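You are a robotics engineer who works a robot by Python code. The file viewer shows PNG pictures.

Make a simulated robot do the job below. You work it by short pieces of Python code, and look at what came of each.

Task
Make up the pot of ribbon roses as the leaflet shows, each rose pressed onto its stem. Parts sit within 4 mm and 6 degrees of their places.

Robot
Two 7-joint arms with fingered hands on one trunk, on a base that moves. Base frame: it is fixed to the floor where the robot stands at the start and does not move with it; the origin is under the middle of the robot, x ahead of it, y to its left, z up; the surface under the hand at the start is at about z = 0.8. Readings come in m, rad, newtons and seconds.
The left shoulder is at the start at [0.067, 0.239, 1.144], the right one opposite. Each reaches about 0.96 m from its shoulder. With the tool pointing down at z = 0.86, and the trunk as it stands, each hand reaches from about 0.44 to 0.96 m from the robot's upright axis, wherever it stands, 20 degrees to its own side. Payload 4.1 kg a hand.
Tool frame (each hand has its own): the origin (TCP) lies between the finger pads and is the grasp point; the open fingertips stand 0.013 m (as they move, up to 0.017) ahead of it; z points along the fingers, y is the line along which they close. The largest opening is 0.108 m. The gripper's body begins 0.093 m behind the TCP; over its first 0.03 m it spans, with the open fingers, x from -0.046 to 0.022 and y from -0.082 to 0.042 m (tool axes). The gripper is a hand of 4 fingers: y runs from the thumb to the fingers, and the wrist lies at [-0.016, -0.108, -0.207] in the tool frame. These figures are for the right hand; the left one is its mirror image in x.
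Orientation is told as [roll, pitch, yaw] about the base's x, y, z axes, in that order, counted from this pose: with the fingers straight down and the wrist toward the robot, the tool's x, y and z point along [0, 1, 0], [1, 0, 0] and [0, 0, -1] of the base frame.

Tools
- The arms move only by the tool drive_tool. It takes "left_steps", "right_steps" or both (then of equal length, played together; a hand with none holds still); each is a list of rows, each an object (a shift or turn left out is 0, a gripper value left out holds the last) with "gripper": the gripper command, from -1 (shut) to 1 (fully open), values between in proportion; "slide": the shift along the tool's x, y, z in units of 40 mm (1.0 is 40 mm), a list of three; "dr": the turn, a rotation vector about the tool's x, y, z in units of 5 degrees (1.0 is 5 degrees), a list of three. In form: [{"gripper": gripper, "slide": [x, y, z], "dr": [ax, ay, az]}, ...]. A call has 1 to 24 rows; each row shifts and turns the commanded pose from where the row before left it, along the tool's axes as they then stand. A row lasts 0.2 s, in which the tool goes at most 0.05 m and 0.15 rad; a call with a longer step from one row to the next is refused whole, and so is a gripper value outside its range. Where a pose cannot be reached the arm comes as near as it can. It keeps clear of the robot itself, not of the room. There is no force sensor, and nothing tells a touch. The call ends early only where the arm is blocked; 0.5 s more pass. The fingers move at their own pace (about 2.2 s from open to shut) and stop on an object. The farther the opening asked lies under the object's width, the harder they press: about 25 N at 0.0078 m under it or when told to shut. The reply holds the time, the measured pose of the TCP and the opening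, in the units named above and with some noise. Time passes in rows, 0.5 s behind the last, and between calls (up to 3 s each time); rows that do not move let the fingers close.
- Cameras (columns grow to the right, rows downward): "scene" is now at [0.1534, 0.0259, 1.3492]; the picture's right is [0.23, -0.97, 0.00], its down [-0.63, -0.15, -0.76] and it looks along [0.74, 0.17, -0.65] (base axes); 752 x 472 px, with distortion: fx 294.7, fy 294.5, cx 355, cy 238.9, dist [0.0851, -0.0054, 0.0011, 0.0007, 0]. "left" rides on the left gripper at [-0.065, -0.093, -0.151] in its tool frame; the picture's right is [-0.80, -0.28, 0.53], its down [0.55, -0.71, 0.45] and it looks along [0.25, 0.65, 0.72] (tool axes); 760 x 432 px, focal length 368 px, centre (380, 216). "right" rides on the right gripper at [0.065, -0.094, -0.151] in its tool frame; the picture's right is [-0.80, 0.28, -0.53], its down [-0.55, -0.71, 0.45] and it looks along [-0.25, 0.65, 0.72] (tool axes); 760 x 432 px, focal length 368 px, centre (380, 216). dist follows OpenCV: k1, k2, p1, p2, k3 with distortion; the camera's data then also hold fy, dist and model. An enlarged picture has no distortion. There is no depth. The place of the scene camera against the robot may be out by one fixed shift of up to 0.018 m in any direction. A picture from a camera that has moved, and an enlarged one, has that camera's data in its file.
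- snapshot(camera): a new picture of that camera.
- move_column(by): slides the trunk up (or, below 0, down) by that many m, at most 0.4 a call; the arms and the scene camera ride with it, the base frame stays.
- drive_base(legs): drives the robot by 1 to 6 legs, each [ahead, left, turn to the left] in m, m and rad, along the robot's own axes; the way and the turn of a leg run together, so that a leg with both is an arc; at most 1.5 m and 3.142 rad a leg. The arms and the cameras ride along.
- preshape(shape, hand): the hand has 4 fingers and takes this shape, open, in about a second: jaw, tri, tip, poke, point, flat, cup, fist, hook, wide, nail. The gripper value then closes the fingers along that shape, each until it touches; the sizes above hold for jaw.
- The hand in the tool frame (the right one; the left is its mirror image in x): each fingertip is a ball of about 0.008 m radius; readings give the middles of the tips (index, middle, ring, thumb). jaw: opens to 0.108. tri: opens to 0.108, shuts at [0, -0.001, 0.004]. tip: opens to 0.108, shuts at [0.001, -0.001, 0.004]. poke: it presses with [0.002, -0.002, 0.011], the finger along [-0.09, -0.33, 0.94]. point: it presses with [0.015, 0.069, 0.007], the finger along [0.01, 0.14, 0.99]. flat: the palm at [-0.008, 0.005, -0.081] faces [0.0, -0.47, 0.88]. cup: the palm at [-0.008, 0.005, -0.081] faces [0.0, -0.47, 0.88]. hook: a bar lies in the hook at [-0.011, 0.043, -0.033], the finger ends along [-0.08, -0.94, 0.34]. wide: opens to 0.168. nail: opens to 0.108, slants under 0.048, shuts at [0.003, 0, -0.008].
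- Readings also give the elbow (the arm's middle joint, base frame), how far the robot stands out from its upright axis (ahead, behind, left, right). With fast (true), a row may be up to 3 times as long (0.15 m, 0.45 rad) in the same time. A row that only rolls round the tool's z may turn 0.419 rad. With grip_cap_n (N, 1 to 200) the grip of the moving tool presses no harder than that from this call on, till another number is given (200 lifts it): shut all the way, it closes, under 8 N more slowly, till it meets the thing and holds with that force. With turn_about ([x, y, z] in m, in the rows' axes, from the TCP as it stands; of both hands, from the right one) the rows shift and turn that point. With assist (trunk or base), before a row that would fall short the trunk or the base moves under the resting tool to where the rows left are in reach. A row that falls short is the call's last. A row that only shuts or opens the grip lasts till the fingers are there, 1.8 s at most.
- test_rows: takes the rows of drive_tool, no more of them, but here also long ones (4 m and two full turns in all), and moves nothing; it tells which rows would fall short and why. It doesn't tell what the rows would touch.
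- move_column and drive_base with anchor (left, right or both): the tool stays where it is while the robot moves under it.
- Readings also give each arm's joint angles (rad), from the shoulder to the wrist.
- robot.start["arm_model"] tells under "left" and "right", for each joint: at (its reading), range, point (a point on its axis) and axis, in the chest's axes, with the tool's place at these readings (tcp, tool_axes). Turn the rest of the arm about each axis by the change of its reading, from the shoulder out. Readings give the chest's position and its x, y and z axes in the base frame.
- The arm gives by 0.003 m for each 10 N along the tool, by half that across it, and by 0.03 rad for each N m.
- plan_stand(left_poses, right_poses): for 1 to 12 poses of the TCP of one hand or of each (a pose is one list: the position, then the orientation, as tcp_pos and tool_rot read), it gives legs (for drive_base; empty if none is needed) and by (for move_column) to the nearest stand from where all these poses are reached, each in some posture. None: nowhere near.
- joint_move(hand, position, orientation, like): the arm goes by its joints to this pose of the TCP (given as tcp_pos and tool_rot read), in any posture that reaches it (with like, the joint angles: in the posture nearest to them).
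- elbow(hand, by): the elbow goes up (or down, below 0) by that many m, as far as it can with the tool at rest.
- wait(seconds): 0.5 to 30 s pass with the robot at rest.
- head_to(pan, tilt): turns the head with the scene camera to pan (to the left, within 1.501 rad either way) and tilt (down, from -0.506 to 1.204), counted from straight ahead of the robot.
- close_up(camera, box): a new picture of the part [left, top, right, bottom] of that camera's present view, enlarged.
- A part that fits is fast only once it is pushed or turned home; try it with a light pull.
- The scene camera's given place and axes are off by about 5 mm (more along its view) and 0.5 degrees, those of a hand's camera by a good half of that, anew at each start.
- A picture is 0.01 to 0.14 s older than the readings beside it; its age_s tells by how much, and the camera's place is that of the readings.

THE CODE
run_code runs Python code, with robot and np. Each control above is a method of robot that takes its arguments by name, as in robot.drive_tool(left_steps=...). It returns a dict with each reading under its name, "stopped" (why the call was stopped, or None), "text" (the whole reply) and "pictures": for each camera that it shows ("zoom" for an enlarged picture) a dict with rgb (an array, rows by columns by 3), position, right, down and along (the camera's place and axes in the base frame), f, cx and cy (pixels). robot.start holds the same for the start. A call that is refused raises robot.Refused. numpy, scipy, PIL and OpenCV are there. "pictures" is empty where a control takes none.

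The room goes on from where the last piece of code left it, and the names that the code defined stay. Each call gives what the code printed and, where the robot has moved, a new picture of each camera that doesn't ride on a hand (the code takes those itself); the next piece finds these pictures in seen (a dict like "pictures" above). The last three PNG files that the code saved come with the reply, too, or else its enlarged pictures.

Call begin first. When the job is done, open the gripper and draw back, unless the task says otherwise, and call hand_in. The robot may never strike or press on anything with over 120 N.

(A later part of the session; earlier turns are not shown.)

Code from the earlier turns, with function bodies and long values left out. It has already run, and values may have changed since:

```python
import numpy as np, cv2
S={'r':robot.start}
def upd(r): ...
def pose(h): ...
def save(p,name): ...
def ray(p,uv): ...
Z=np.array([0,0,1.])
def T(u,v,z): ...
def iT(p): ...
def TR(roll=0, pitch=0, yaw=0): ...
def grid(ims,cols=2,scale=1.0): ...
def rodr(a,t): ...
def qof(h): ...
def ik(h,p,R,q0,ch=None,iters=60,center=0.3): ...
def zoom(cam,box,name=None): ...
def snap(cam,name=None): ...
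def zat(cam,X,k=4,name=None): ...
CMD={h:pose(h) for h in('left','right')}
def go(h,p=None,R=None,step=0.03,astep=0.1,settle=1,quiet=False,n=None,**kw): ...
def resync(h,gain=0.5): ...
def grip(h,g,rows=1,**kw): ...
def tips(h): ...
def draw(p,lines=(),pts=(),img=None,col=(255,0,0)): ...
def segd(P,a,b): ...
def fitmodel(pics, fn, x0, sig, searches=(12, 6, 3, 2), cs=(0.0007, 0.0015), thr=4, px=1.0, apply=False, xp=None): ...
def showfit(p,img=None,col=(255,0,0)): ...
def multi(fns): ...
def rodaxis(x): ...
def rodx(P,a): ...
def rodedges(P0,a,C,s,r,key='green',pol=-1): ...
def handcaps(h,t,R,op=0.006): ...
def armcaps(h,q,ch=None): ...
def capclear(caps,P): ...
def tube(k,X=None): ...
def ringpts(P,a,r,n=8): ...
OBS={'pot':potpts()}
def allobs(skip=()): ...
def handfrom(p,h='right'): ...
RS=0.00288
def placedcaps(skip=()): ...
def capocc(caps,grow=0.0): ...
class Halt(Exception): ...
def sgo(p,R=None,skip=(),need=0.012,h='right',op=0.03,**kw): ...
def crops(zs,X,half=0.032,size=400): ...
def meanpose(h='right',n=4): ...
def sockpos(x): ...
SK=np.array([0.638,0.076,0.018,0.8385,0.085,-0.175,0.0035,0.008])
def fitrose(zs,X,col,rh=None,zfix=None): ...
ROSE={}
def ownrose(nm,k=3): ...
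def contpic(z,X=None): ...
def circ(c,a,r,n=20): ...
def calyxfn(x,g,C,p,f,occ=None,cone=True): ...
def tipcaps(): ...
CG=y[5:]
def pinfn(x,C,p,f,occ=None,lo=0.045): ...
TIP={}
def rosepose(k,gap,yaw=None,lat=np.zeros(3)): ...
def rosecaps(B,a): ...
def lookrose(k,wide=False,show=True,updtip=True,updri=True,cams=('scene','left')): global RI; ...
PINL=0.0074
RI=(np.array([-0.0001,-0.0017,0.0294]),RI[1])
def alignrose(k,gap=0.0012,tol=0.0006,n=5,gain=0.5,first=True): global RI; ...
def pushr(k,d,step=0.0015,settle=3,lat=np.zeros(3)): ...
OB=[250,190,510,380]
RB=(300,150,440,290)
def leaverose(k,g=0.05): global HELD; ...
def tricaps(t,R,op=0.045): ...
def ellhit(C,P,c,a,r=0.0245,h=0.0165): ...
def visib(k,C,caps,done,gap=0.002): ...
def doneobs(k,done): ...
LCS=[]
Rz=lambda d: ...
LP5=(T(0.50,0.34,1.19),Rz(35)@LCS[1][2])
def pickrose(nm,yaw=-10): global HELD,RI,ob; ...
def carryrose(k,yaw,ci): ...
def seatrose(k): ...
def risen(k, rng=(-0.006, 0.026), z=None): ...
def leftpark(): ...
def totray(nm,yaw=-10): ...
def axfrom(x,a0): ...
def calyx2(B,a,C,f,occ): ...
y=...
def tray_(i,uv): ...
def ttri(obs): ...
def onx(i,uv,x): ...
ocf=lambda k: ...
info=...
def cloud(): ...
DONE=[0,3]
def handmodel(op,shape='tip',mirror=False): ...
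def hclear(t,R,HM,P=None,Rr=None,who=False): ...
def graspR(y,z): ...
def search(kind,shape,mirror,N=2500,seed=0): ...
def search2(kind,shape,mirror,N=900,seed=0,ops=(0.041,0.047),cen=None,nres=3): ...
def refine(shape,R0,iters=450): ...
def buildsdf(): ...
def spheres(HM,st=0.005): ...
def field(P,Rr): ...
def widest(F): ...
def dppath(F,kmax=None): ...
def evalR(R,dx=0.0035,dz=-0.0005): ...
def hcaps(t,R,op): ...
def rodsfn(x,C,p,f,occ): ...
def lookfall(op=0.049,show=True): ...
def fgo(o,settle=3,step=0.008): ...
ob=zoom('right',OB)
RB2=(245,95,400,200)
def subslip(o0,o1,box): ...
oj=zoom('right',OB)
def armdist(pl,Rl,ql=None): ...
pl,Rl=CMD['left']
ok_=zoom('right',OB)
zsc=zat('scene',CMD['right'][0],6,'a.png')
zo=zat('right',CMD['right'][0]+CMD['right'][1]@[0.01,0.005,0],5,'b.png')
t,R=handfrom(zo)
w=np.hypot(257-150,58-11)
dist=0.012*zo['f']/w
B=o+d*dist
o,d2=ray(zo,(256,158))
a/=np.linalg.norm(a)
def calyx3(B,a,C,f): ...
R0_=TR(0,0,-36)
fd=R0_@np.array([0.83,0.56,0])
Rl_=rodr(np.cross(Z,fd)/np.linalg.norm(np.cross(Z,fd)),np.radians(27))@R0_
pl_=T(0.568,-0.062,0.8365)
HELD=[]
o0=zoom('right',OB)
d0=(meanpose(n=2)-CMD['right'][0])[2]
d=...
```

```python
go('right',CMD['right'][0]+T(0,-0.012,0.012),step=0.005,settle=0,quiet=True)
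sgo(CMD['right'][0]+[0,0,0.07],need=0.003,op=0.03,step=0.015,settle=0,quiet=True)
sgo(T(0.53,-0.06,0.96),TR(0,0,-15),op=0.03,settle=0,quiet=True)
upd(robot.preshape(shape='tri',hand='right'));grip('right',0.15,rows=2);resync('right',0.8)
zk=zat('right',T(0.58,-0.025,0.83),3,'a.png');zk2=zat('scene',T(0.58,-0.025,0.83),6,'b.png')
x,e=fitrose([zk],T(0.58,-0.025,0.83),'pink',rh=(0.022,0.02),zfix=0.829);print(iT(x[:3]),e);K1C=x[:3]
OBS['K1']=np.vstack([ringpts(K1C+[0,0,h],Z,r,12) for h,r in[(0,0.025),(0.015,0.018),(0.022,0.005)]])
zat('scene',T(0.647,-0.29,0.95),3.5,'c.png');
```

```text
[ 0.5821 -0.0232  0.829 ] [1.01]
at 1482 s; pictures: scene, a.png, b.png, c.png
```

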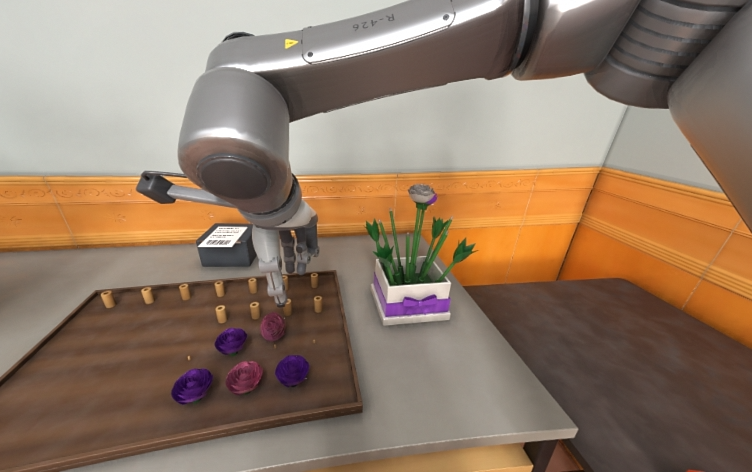

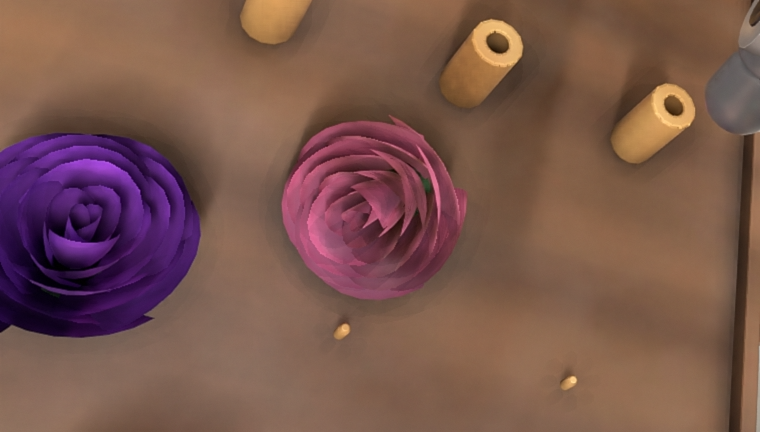

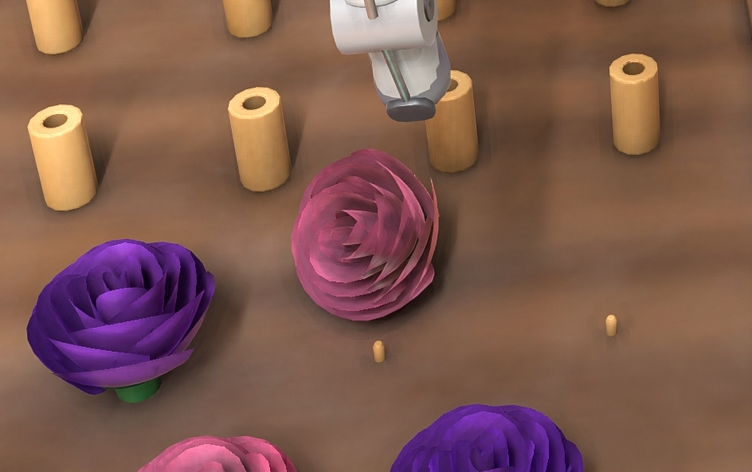

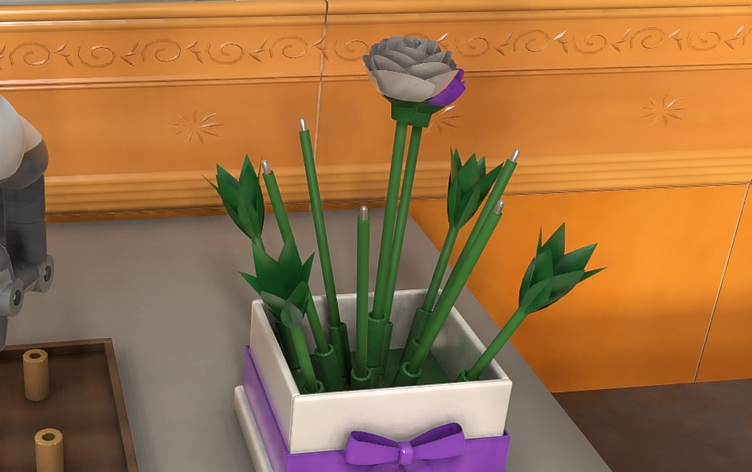

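```python
GC=np.array([0,0.0007,0.0015])
def pickrose(nm,yaw=-10):
    global HELD,RI,ob
    col,c=ROSE[nm];Rg=TR(0,0,yaw);HELD=[]
    if abs(S['r']['right_opening']-0.062)>0.003: grip('right',0.15)
    if CMD['right'][0][2]>1.05: sgo(np.r_[c[:2],1.08],Rg,op=0.065,settle=0,quiet=True)
    sgo(np.r_[c[:2],0.91],Rg,op=0.065,settle=3,quiet=True)
    X,rel,off,z,e=ownrose(nm)
    if np.linalg.norm(X-c)>0.006 or e[0]>1: save(contpic(z,[X]),'a.png');raise Halt('rose not where expected %s %s'%(iT(X-c),e))
    go('right',X-Rg@GC-off+[0,0,0.03],step=0.015,settle=3,quiet=True)
    X,rel,off,z2,e=ownrose(nm);print(iT(X).round(4),(rel*1000).round(1),e)
    if np.linalg.norm(rel[:2]-GC[:2])>0.004: raise Halt('off')
    sgo(CMD['right'][0]+Rg@(rel-GC),skip=[nm],need=0.001,op=0.063,step=0.008,settle=3,quiet=True)
    for it in range(3):
        X,rel,off,z3,e=ownrose(nm);zt=np.mean([upd(robot.wait(seconds=0.5))['right_tcp_pos'][2] for i in range(3)]);rel[2]=zt-0.837;print((rel*1000).round(1),e)
        if np.linalg.norm(rel-GC)>0.005: save(contpic(z3,[X]),'a.png');raise Halt('off')
        if abs(rel[1]-GC[1])<0.0012 and abs(rel[0])<0.002 and abs(rel[2]-GC[2])<0.0007: break
        if it<2:
            p=CMD['right'][0]+Rg@((rel-GC)*0.8);go('right',p+[0,0,0.003],step=0.003,settle=0,quiet=True);go('right',p,step=0.002,settle=3,quiet=True)
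    grip('right',-0.05,rows=2,grip_cap_n=5);oa=zoom('right',OB)
    r=grip('right',0.033/0.054-1,rows=7,grip_cap_n=5);ob=zoom('right',OB);print(r['right_opening'],tips('right')[[0,1,3]].round(1).tolist(),subslip(oa,ob,RB))
    go('right',CMD['right'][0]+[0,0,0.004],step=0.002,settle=2,quiet=True);ob=zoom('right',OB);upd(robot.wait(seconds=4));oc_=zoom('right',OB);sl=subslip(ob,oc_,RB);print('creep',sl,S['r']['right_opening'])
    save(grid([contpic(z3,[X]),oa['rgb'],ob['rgb'],oc_['rgb']],2,0.6),'b.png')
    if not 0.036<S['r']['right_opening']<0.046 or np.hypot(*sl[:2])>1.0: raise Halt('grip?')
    go('right',CMD['right'][0]+[0,0,0.03],step=0.006,settle=1,quiet=True);ob=zoom('right',OB);print(subslip(oc_,ob,RB))
    del OBS[nm];HELD=[(np.array([0,0,0.0]),np.array([0,0,0.01]),0.025)];RI=(np.array([0,0,0.030]),np.array([0,0,-1.]))
pickrose('K2',-15)
```

```text
[0.4791 0.005  0.837 ] [ 0.3  1.3 30.9] [0.43]
[0.4 0.8 1.7] [0.71]
0.0419 [[10.3, 26.3, 3.4], [-11.0, 28.2, 3.6], [-3.6, -29.3, 2.4]] (0.3, 2.0, 0.92)
creep (0.0, -0.0, 1.0) 0.0419
(0.1, 0.0, 0.81)
at 1498 s; pictures: scene, b.png
```

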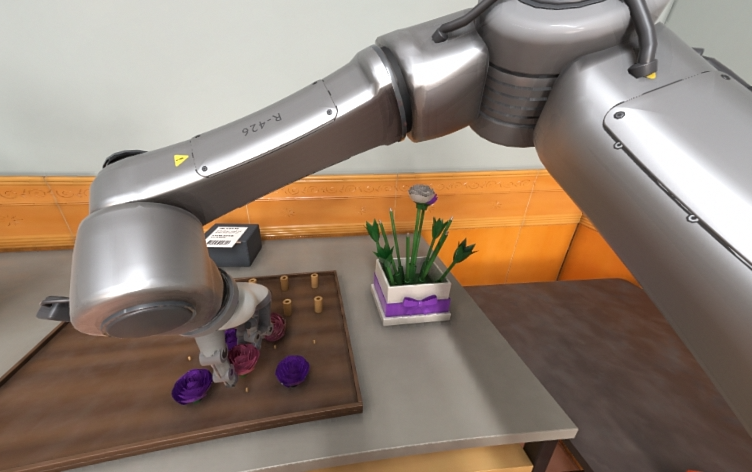

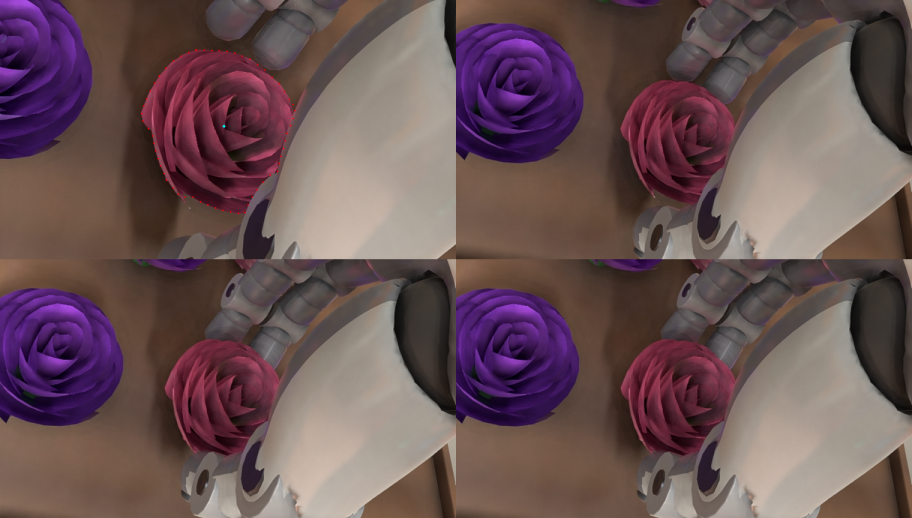

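```python
def tofront(ci):
    sgo(np.r_[CMD['right'][0][:2],0.97],op=0.045,step=0.03,settle=0,quiet=True)
    sgo(T(0.52,-0.13,1.07),op=0.045,step=0.025,settle=0,quiet=True);sgo(T(0.52,-0.28,1.11),op=0.045,step=0.025,settle=0,quiet=True)
    cam,pl,Rl=LCS[ci];print('arms',round(armdist(pl,Rl)*1000))
    sgo(T(0.58,0.15,1.12),Rl,h='left',need=0.03,settle=0,quiet=True);sgo(pl,h='left',need=0.03,settle=2,quiet=True)
    sl=subslip(ob,zoom('right',OB),RB);print('slip',sl,S['r']['right_opening']);return sl
tofront(1)
Xp=T(0.647,-0.2925,0.99);zs=[zat('scene',Xp,5),zat('left',Xp,3)]
for z,n in zip(zs,'ab'): save(draw(z,[],[TIP[k][0]+TIP[k][1]*PINL for k in(1,2,4,5,6)]),n+'.png')
```

```text
arms 233
slip (0.7, -0.5, 0.59) 0.0408
at 1508 s; pictures: scene, a.png, b.png
```

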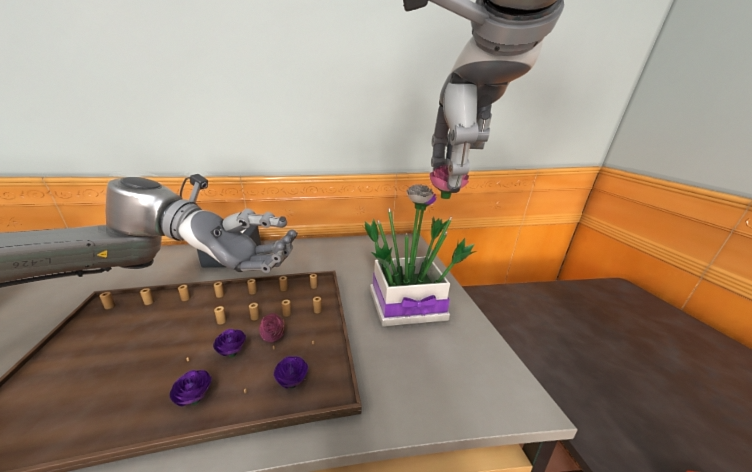

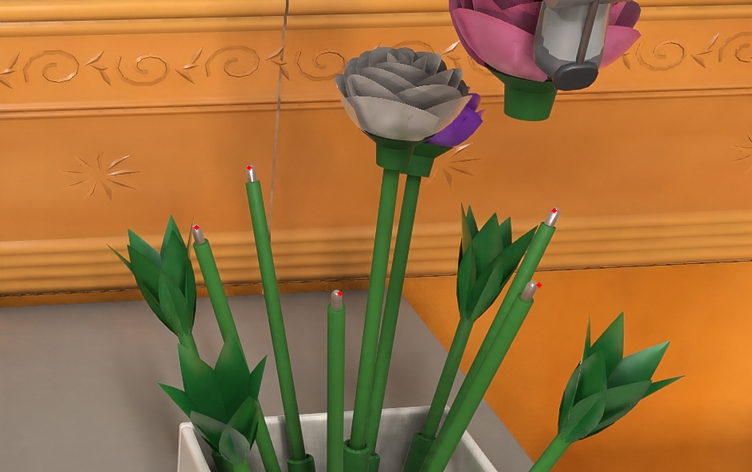

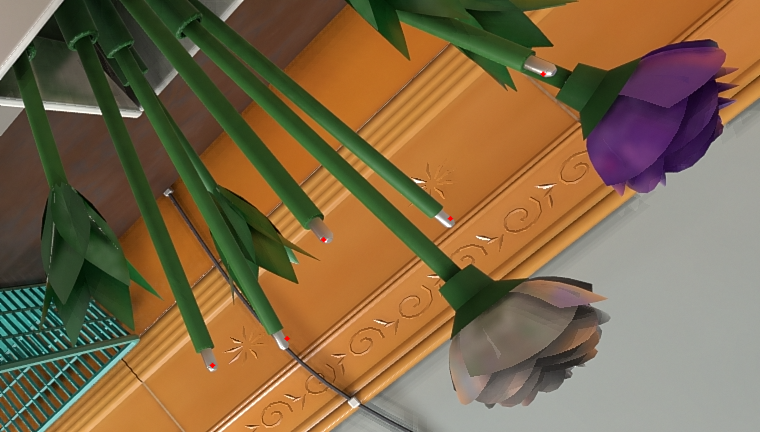

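```python
def hoverrose(k,yaw):
    p,R=rosepose(k,0.012,yaw);a=TIP[k][1];p2=p+a*0.06
    sgo(np.r_[p2[:2],1.112],R,op=0.045,step=0.025,astep=0.08,settle=0,quiet=True)
    sgo(p2,op=0.045,need=0.006,step=0.02,settle=0,quiet=True);sgo(p,op=0.045,need=0.001,step=0.015,settle=3,quiet=True);print(qof('right'),subslip(ob,zoom('right',OB),RB))
    return lookrose(k,True)
hoverrose(4,-20)
```

```text
[ 1.953  1.384 -1.574  1.494 -1.367  1.244 -2.171] (-0.1, -0.9, 0.61)
gap 9.80 lat [ 2.22 -1.52 -0.54] |2.75| rose tilt [1.  0.1 0. ] tipmove [-0.4 -0.   0.3] [(81, 65), (103, 77)] RI [-1.   2.  31.9]
at 1514 s; pictures: scene, a.png
```

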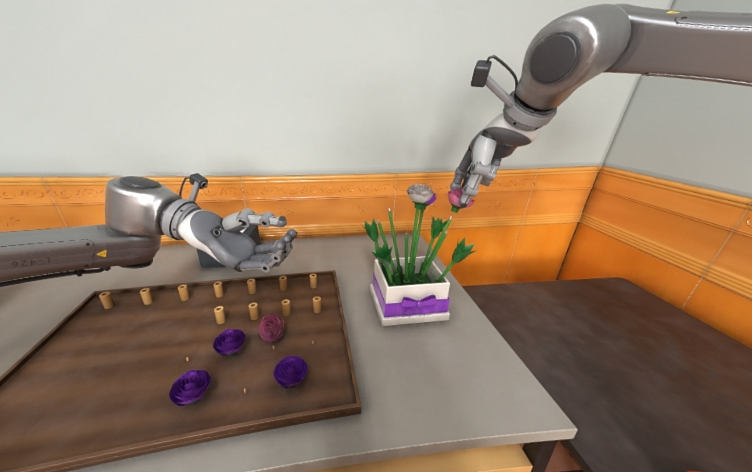

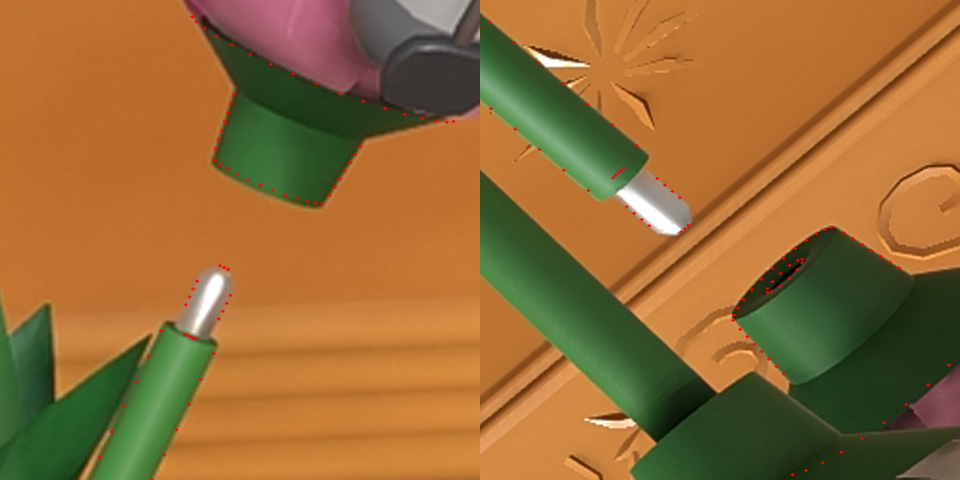

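```python
def seatrose(k):
    global o0
    go('right',*rosepose(k,0.004),step=0.004,settle=3,quiet=True);lookrose(k,show=False)
    for tr in range(3):
        g,lat=alignrose(k,n=4,first=tr>0)
        if np.linalg.norm(lat)>0.001: continue
        cr=[S['crop']];o0=zoom('right',OB)
        dv=pushr(k,g+0.003,lat=-lat*0.4);g,lat=lookrose(k,updtip=False,updri=False);cr.append(S['crop']);print('   dv',dv,subslip(o0,zoom('right',OB),RB))
        if g<-0.0012 and np.linalg.norm(lat)<0.0009: break
        pushr(k,-0.005)
    else: raise Halt('did not enter')
    for i in range(4):
        d=min(0.003,max(0.0012,0.0072+g+0.0008))
        dv=pushr(k,d,settle=2);sl=subslip(o0,zoom('right',OB),RB);g,lat=lookrose(k,updtip=False,updri=False);print('   push %.1f dv'%(d*1000),dv,sl,S['r']['right_opening'])
        if g<-0.0068 or np.hypot(*sl[:2])>8: break
    cr.append(S['crop']);save(cv2.resize(np.vstack(cr),None,fx=0.75,fy=0.75),'a.png')
    pushr(k,-0.001,settle=1)
    return g
seatrose(4)
```

```text
gap 3.57 lat [-0.22 -0.12 -0.04] |0.25| rose tilt [ 0.2 -0.2 -0.1] tipmove [-0.3  0.5  0.1] [(81, 69), (88, 41)] RI [-0.8  1.3 32.4]
gap 0.95 lat [0.29 0.03 0.01] |0.29| rose tilt [ 0.2 -0.1 -0. ] tipmove [-0.1  0.3  0.1] [(78, 70), (86, 42)] RI [-0.4  1.6 32.6]
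gap -2.78 lat [0.06 0.31 0.1 ] |0.33| rose tilt [ 0.2 -0.2 -0.1] tipmove [0.1 0.2 0.2] [(73, 65), (80, 38)] RI [ 0.1  1.3 32.3]
   dv -1.3 (-0.0, 0.0, 1.0)
gap -4.70 lat [0.04 0.4  0.13] |0.42| rose tilt [-0.   0.1  0. ] tipmove [0.1 0.  0. ] [(70, 63), (73, 39)] RI [-0.   1.4 31.3]
   push 3.0 dv -1.3 (0.0, 0.0, 1.0) 0.0405
gap -6.39 lat [ 0.97 -0.22 -0.08] |1.00| rose tilt [0.3 0.1 0. ] tipmove [-0.2 -0.7 -0. ] [(63, 46), (71, 5)] RI [-1.   2.4 29.8]
   push 3.0 dv -0.5 (2.2, -3.4, 0.9) 0.0384
gap -10.63 lat [-1.91 -2.68 -0.87] |3.40| rose tilt [-0.2 -0.   0. ] tipmove [0.5 0.8 0. ] [(67, 31), (69, 34)] RI [-2.9  0.7 32.8]
   push 1.6 dv -2.6 (16.1, -29.3, 0.35) 0.0313
at 1523 s; pictures: scene, a.png
```

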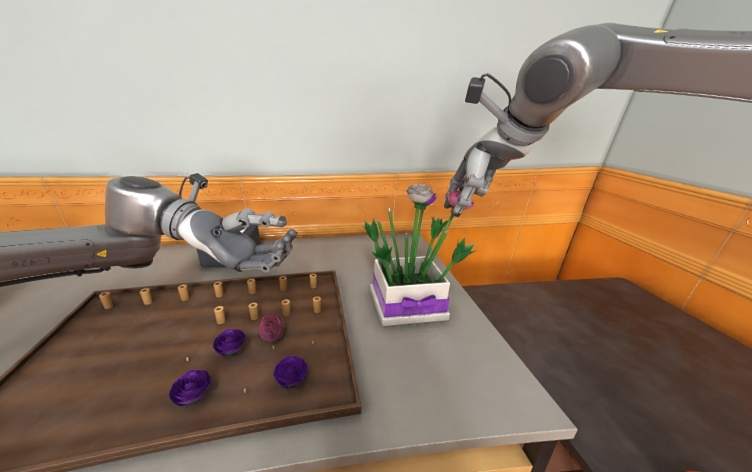

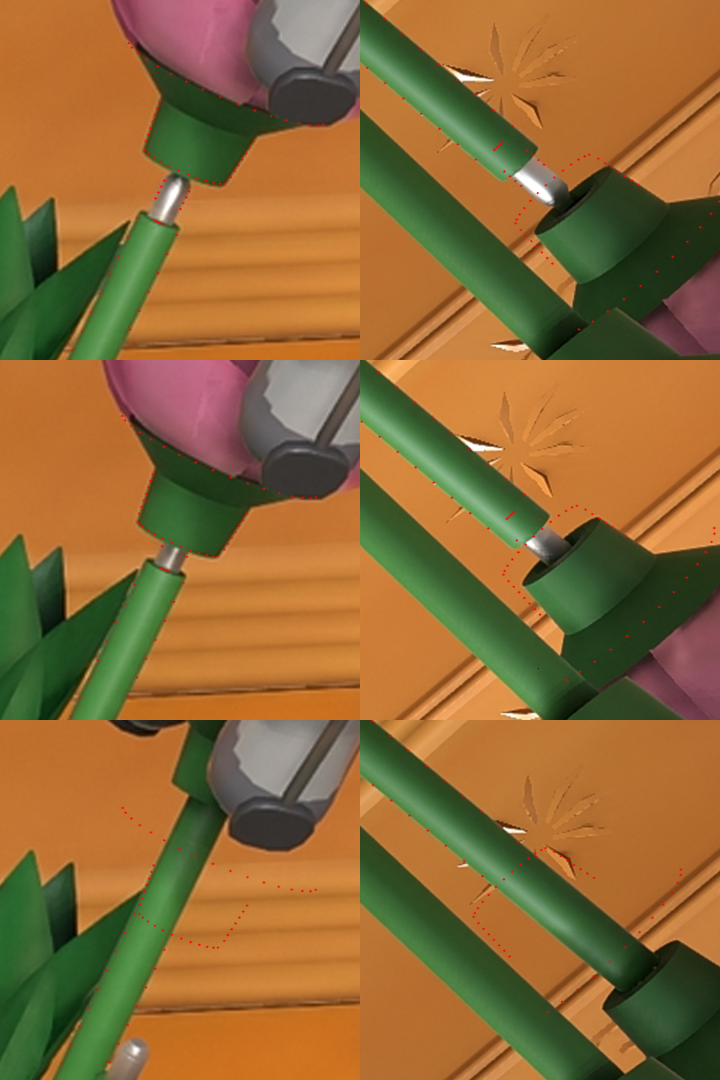

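```python
o,z=risen(4);print(o,S['r']['right_opening'])
def settlerose(k):
    o,z=risen(k);h=max(o)/1000
    if h>0.004: pushr(k,min(h-0.002,0.012),step=0.003,settle=1)
    grip('right',0.041/0.054-1,rows=2);grip('right',0.05,rows=3);o,z=risen(k);print('after opening',o,S['r']['right_opening']);return o,z
o,z=settlerose(4);save(draw(z,[[TIP[4][0],TIP[4][0]+TIP[4][1]*0.02]]),'a.png');save(draw(zat('scene',TIP[4][0],6),[[TIP[4][0],TIP[4][0]+TIP[4][1]*0.02]]),'b.png')
```

```text
[15.4, 16.0] 0.0322
after opening [8.2, 2.8] 0.0563
at 1527 s; pictures: scene, a.png, b.png
```

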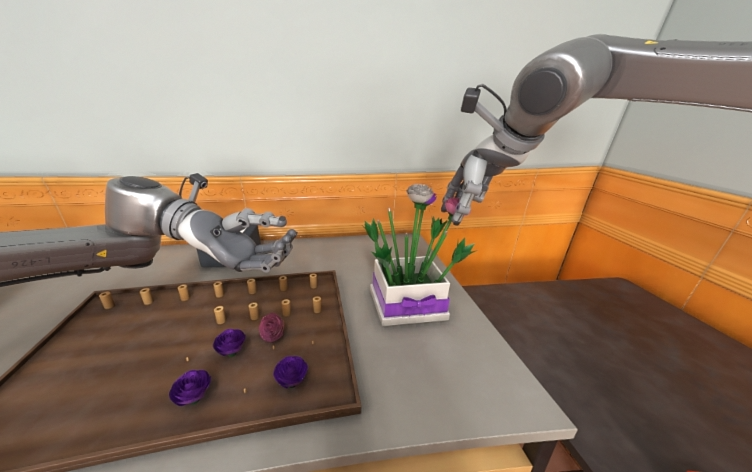

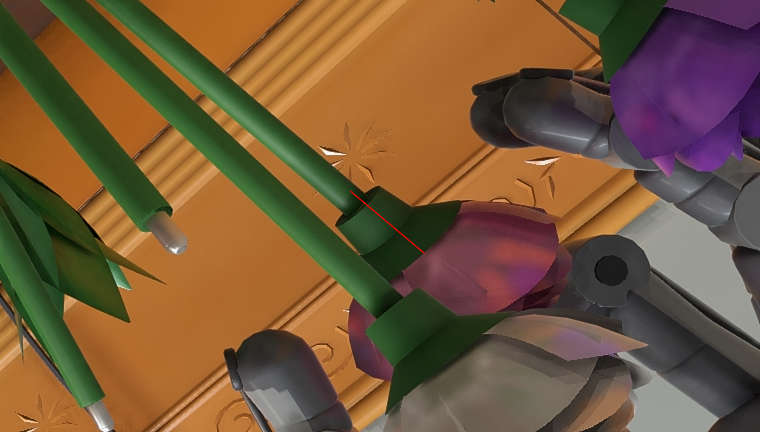

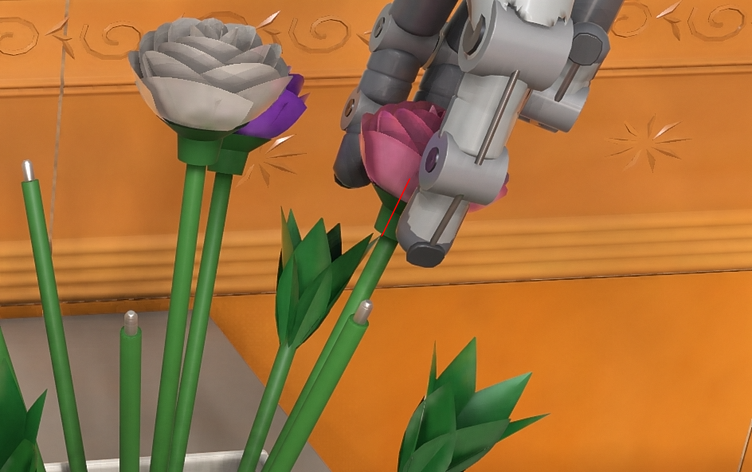

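```python
go('right',CMD['right'][0]+TIP[4][1]*0.015,step=0.005,settle=0,quiet=True);leaverose(4);DONE.append(4)
def seatview(k):
    zs=[zat('scene',TIP[k][0],6),zat('left',TIP[k][0],6)];Sx,a=TIP[k]
    for z in zs: z['cs']=(0.001,0.002)
    oc=capocc(placedcaps(['S%d'%k,'R%d'%k]),0.001)
    def fn(x,C,p,f):
        B,a_=rodaxis(x);e=rodedges(B,a_,C,-np.linspace(0.004,0.06,16),RS,'green',-1)
        if f: e[3]=e[3]&~oc(C,e[0])
        return calyxfn(x,CG,C,p,f,oc)+[e]
    x,info=fitmodel(zs,multi(fn),rodx(Sx,a),[.003,.003,.002,.02,.02],searches=(24,12,5,3));B,a2=rodaxis(x);M_,at=tube(k)
    print(k,'foot %.1f mm above the mouth, lean %.1f'%((B-M_)@at*1000,np.degrees(np.arccos(a2@at))),[(i[1],i[2]) for i in info]);return crops(zs,B,half=0.026,size=400)
save(seatview(4),'a.png')
```

```text
open 0.0563
4 foot 119.2 mm above the mouth, lean 2.1 [(63, 47), (71, 61)]
at 1531 s; pictures: scene, a.png
```

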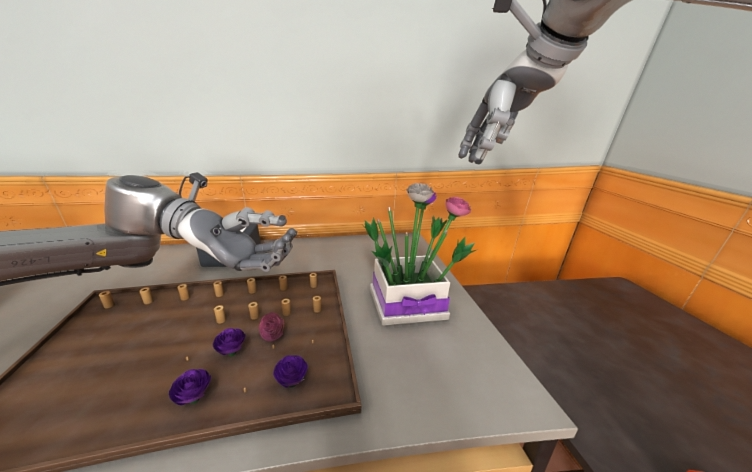

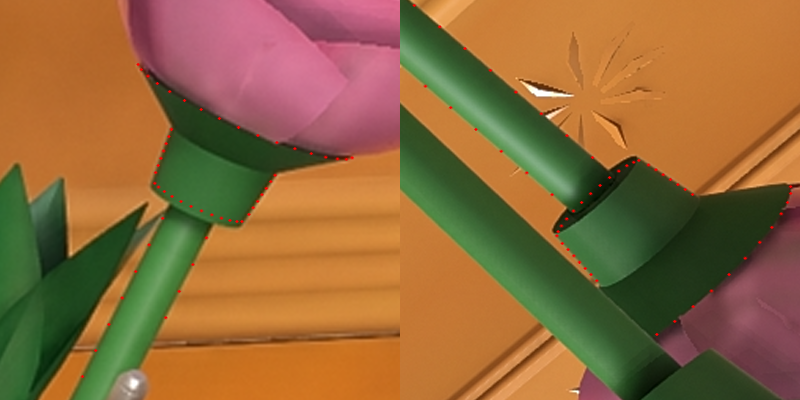

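```python
leftpark();totray('P2',-10);pickrose('P2',-10)
```

```text
[0.5542 0.0409 0.837 ] [ 0.3  1.5 31.5] [0.44]
[0.7 0.5 0.9] [0.75]
0.0422 [[9.2, 27.5, 4.3], [-10.0, 28.4, 3.1], [-2.2, -28.6, 1.7]] (0.1, 0.8, 0.95)
creep (-0.6, -0.1, 0.98) 0.0421
(0.1, -0.1, 0.91)
at 1558 s; pictures: scene, b.png
```

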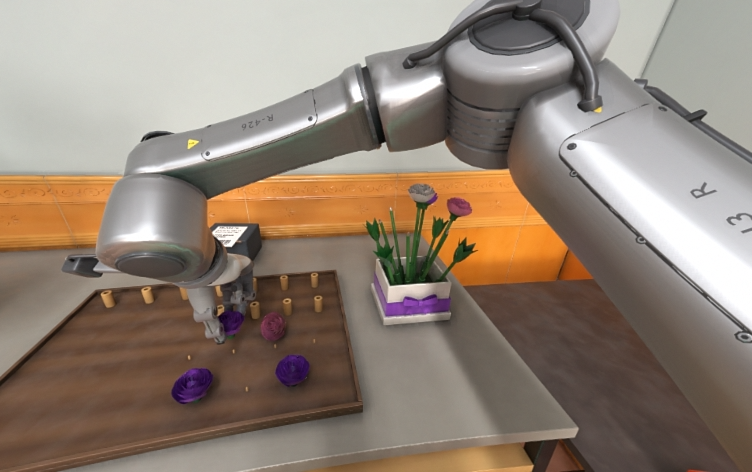

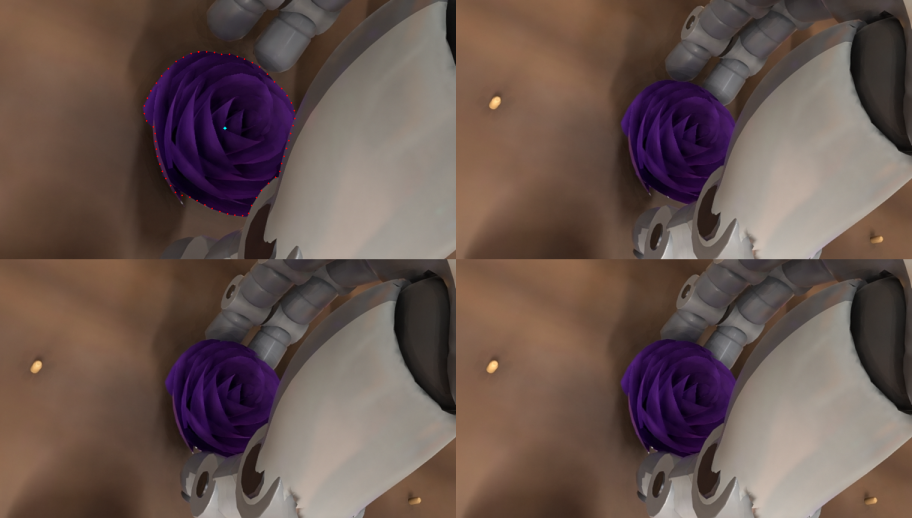

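```python
def armdist2(pr,Rr,pl,Rl):
    ql=ik('left',pl,Rl,[1.5,1.0,-1.6,1.5,0,1.1,-1.8],iters=25)[0];qr=ik('right',pr,Rr,qof('right'),iters=25)[0];L=handcaps('left',pl,Rl,0.02)+armcaps('left',ql);Rc=handcaps('right',pr,Rr,0.05)+armcaps('right',qr)
    return round(1000*min(segd(np.array([a+(b-a)*s for s in np.linspace(0,1,6)]),c,d)-r-r2 for a,b,r in L for c,d,r2 in Rc))
print([armdist2(*rosepose(2,0,-15),*c[1:]) for c in LCS])
sl=tofront(2)
if np.hypot(*sl[:2])<4: hoverrose(2,-15)
```

```text
[133, 163, 188, 203, 138]
arms 214
slip (0.5, -0.2, 0.59) 0.0421
[ 2.059  0.744 -1.684  0.895 -1.45   1.611 -2.461] (1.4, 0.1, 0.79)
gap 10.99 lat [-1.23  0.27  0.33] |1.30| rose tilt [-0.2 -0.1  0.1] tipmove [0.6 0.6 0.4] [(92, 78), (83, 60)] RI [ 0.6 -1.  30.4]
at 1575 s; pictures: scene, a.png
```

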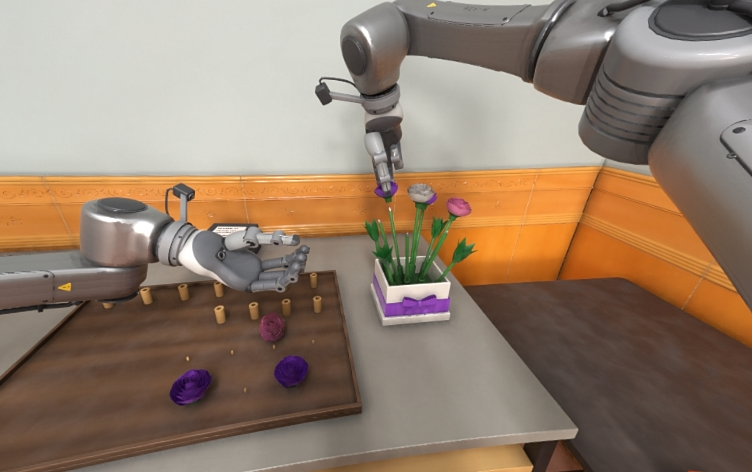

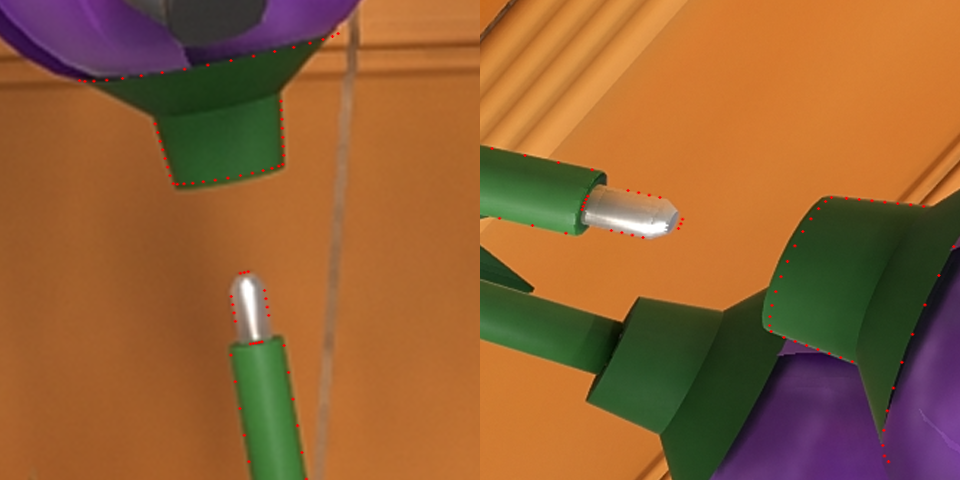

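```python
CG[5]=0.0131
def enterrose(k):
    global o0,RI
    go('right',*rosepose(k,0.004),step=0.004,settle=3,quiet=True);lookrose(k,show=False)
    for tr in range(3):
        g,lat=alignrose(k,n=4,first=tr>0)
        if np.linalg.norm(lat)>0.001: continue
        cr=[S['crop']];o0=zoom('right',OB)
        dv=pushr(k,g+0.003,lat=-lat*0.4);g,lat=lookrose(k,updtip=False,updri=False);print('   dv',dv,subslip(o0,zoom('right',OB),RB))
        if g<-0.0012 and np.linalg.norm(lat)<0.0009: break
        pushr(k,-0.005)
    else: raise Halt('did not enter')
    dv=pushr(k,0.0052+g,settle=2);g,lat=lookrose(k,updtip=False,updri=False);cr.append(S['crop']);print('   dv',dv,subslip(o0,zoom('right',OB),RB))
    S['cr']=cr;save(cv2.resize(np.vstack(cr),None,fx=0.75,fy=0.75),'a.png')
    if g>-0.0038: raise Halt('not deep enough')
    return g
def fixviews(k):
    Sx,a=TIP[k];return crops([zat('scene',Sx,6),zat('left',Sx,6)],Sx+a*0.003,half=0.024,size=330)
def pressrose(k,up=0.0045):
    global RI
    grip('right',0.049/0.054-1,rows=2);pushr(k,-up,step=0.003,settle=2);ims=[fixviews(k)]
    r=grip('right',0.030/0.054-1,rows=6,grip_cap_n=6);o0=zoom('right',OB);print(r['right_opening']);ims.append(fixviews(k))
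    d0=np.mean([pushr(k,0,settle=0) for i in range(2)])
    for i in range(2):
        dv=pushr(k,0.002,settle=2);print('dv',d0,dv,subslip(o0,zoom('right',OB),RB),S['r']['right_opening']);ims.append(fixviews(k))
    save(grid(ims,2),'b.png')
enterrose(2);pressrose(2)
```

```text
gap 4.51 lat [ 0.21  0.14 -0.09] |0.27| rose tilt [-0.  -0.1  0. ] tipmove [-0.   0.1 -0.2] [(92, 83), (82, 68)] RI [ 0.9 -0.8 30.1]
gap 1.89 lat [-0.05 -0.23  0.05] |0.24| rose tilt [-0. -0.  0.] tipmove [-0.1  0.1  0.2] [(89, 63), (80, 67)] RI [ 0.7 -0.9 29.2]
gap -3.10 lat [-0.32 -0.19  0.13] |0.39| rose tilt [-0.3 -0.3  0.1] tipmove [0.4 0.4 0.2] [(81, 56), (71, 59)] RI [ 1. -1. 29.]
   dv -0.3 (0.0, -0.0, 1.0)
gap -5.16 lat [-0.31 -0.18  0.13] |0.38| rose tilt [-0.2 -0.2  0.1] tipmove [0.2 0.4 0.2] [(81, 74), (72, 64)] RI [ 1.  -1.2 29. ]
   dv -1.8 (0.0, -0.0, 1.0)
0.0413
dv -0.7 0.6 (0.9, -1.0, 0.98) 0.0406
dv -0.7 1.0 (3.8, -8.6, 0.7) 0.0398
at 1588 s; pictures: scene, a.png, b.png
```

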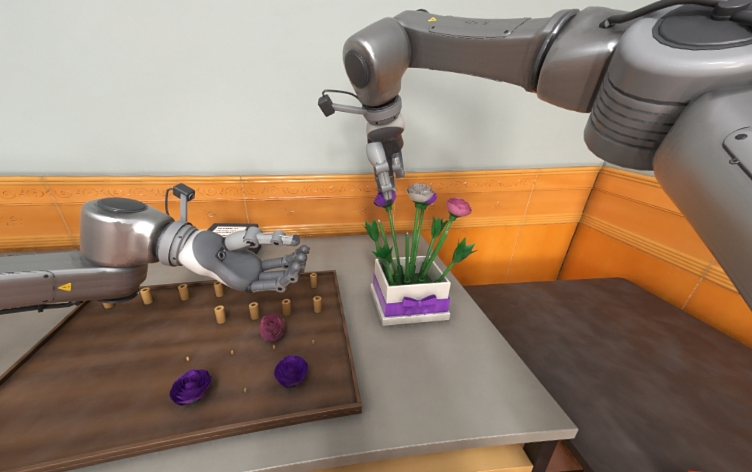

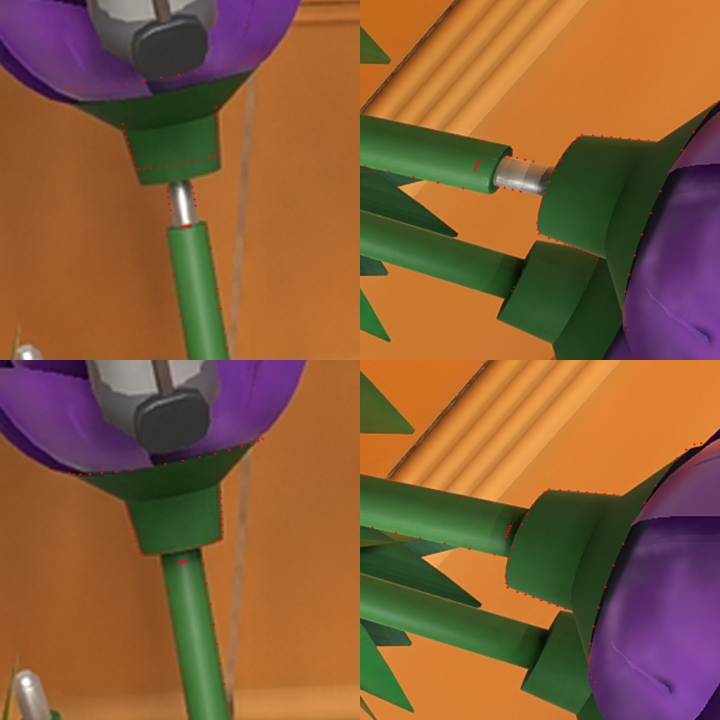

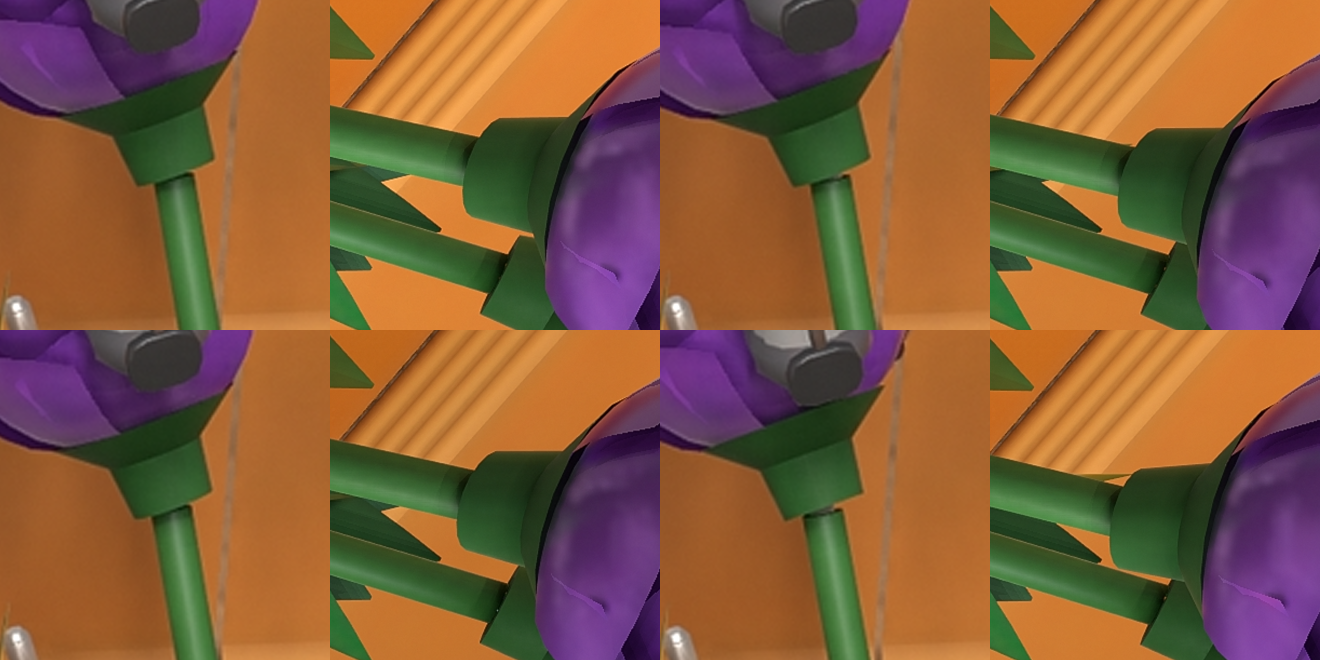

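```python
def looktilt(k,a0=None):
    Sx,at=TIP[k];zs=[zat('scene',Sx,6),zat('left',Sx,6)]
    others=placedcaps(['S%d'%k]);tc=tipcaps();o2=capocc(others+tc,0.0007)
    for z in zs: z['cs']=(0.0003,0.0006)
    def stem(x,C,p,f):
        B,a_=rodaxis(x);e=rodedges(B,a_,C,-np.linspace(0.004,0.05,18),RS,'green',-1)
        if f: e[3]=e[3]&~o2(C,e[0])
        return [e]
    x0,info=fitmodel(zs,multi(stem),rodx(Sx,at),[.003,.003,1e-5,.02,.02],searches=(22,10,4),apply=True);S2,a2=rodaxis(x0)
    for z in zs: z['cs']=(0.0002,0.0004)
    x1,info1=fitmodel(zs,multi(lambda x,C,p,f:calyxfn(x,CG,C,p,f,o2)),rodx(S2+a2*0.001,a2 if a0 is None else a0),[.002,.002,.002,.15,.15],searches=(24,14,7,3));B,a=rodaxis(x1)
    print('stem moved',(iT(S2-Sx)*1000).round(1),'foot',(iT(B-S2)*1000).round(1),'tilt',np.degrees(iT(a-a2)).round(1),[(i[1],i[2]) for i in info+info1]);save(crops(zs,B+a*0.004,half=0.026,size=480),'a.png')
    return S2,a2,B,a
S2,a2,B,a=looktilt(2,(lambda v:v/np.linalg.norm(v))(TIP[2][1]+T(0.05,0.17,0)))
```

```text
stem moved [-3.2  1.3  0. ] foot [0.5 0.1 2.8] tilt [ 8.6  6.3 -4.8] [(36, 36), (26, 24), (45, 42), (26, 25)]
at 1588 s; pictures: a.png
```

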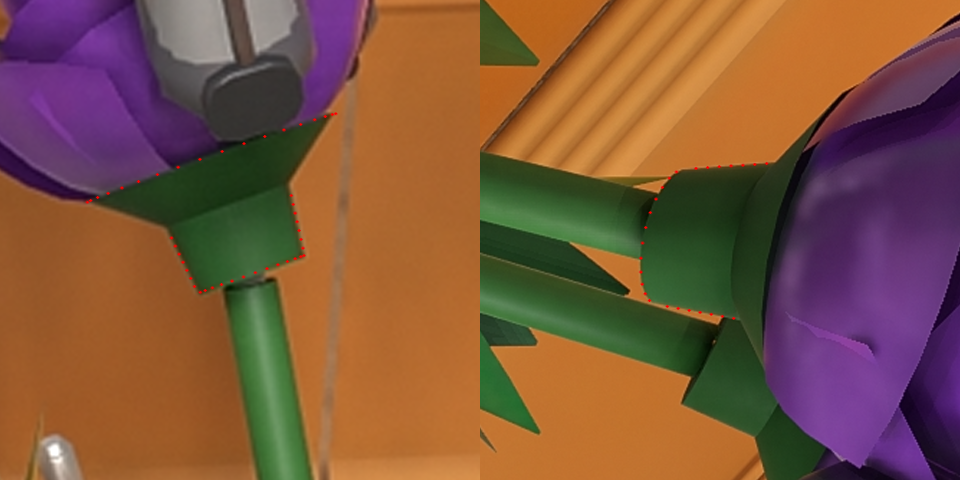

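```python
import inspect
print(CMD['right'],RI)
z1=snap('scene');z2=snap('left');z3=snap('right')
save(grid([z1['rgb'][:432,:752],z2['rgb'][:,:752],z3['rgb'][:,:752]],2,1),'b.png')
save(fixviews(2),'a.png')
```

```text
(array([ 0.7523, -0.0988,  1.0199]), array([[ 0.0235,  0.9689, -0.2465],
       [ 0.9738, -0.078 , -0.2134],
       [-0.226 , -0.2351, -0.9453]])) (array([ 0.0008, -0.0009,  0.0296]), array([ 0.,  0., -1.]))
at 1588 s; pictures: b.png, a.png
```

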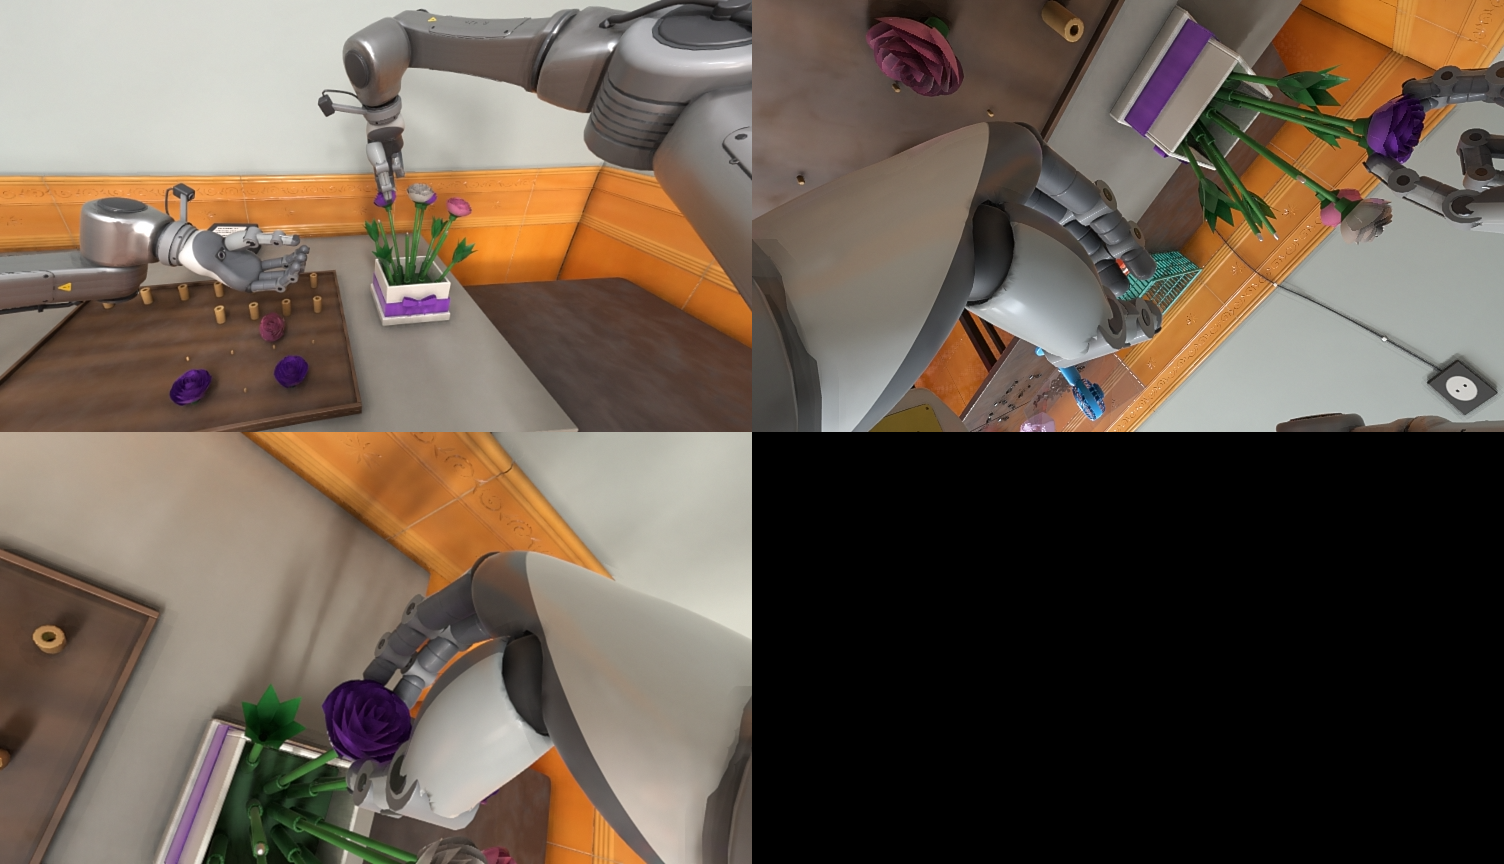

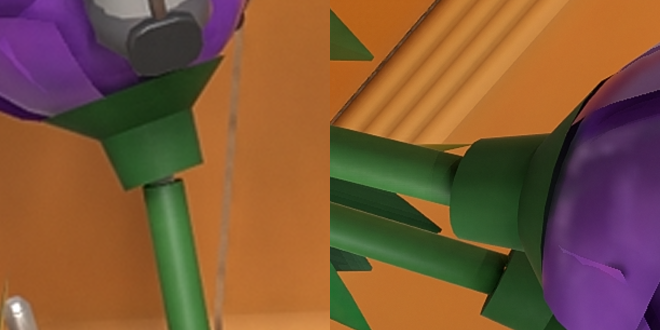

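```python
S2,a2,B,a=looktilt(2,a)
def rotabout(B,Rm,shift=np.zeros(3),astep=0.02,step=0.002,settle=3):
    p,R=CMD['right'];pm=pose('right')[0];Bc=B+(p-pm)   # in commanded space
    go('right',Bc+Rm@(p-Bc)+shift,Rm@R,step=step,astep=astep,settle=settle,quiet=True)
def partrot(a,b,f):
    v=np.cross(a,b);ang=np.arcsin(np.linalg.norm(v));return rodr(v/np.linalg.norm(v)*ang*f)
o0=zoom('right',OB)
Sx,at=TIP[2]
back=(Sx-S2);back-=at*(back@at)
print(partrot(a,a2,1)@a,a2,back)
rotabout(B,partrot(a,a2,0.5),shift=back*0.5+at*0.0004)
print(subslip(o0,zoom('right',OB),RB),S['r']['right_opening'])
S2,a2,B,a=looktilt(2,(a+a2)/np.linalg.norm(a+a2))
```

```text
stem moved [-3.2  1.3  0. ] foot [0.5 0.1 2.8] tilt [ 8.8  6.2 -4.9] [(36, 36), (26, 24), (45, 42), (26, 25)]
Traceback (most recent call last):
  File "code274", line 11, in <module>
    print(partrot(a,a2,1)@a,a2,back)
          ~~~~~~~^^^^^^^^
  File "code274", line 7, in partrot
    v=np.cross(a,b);ang=np.arcsin(np.linalg.norm(v));return rodr(v/np.linalg.norm(v)*ang*f)
                                                            ~~~~^^^^^^^^^^^^^^^^^^^^^^^^^^^
TypeError: rodr() missing 1 required positional argument: 't'
at 1588 s; pictures: a.png
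```

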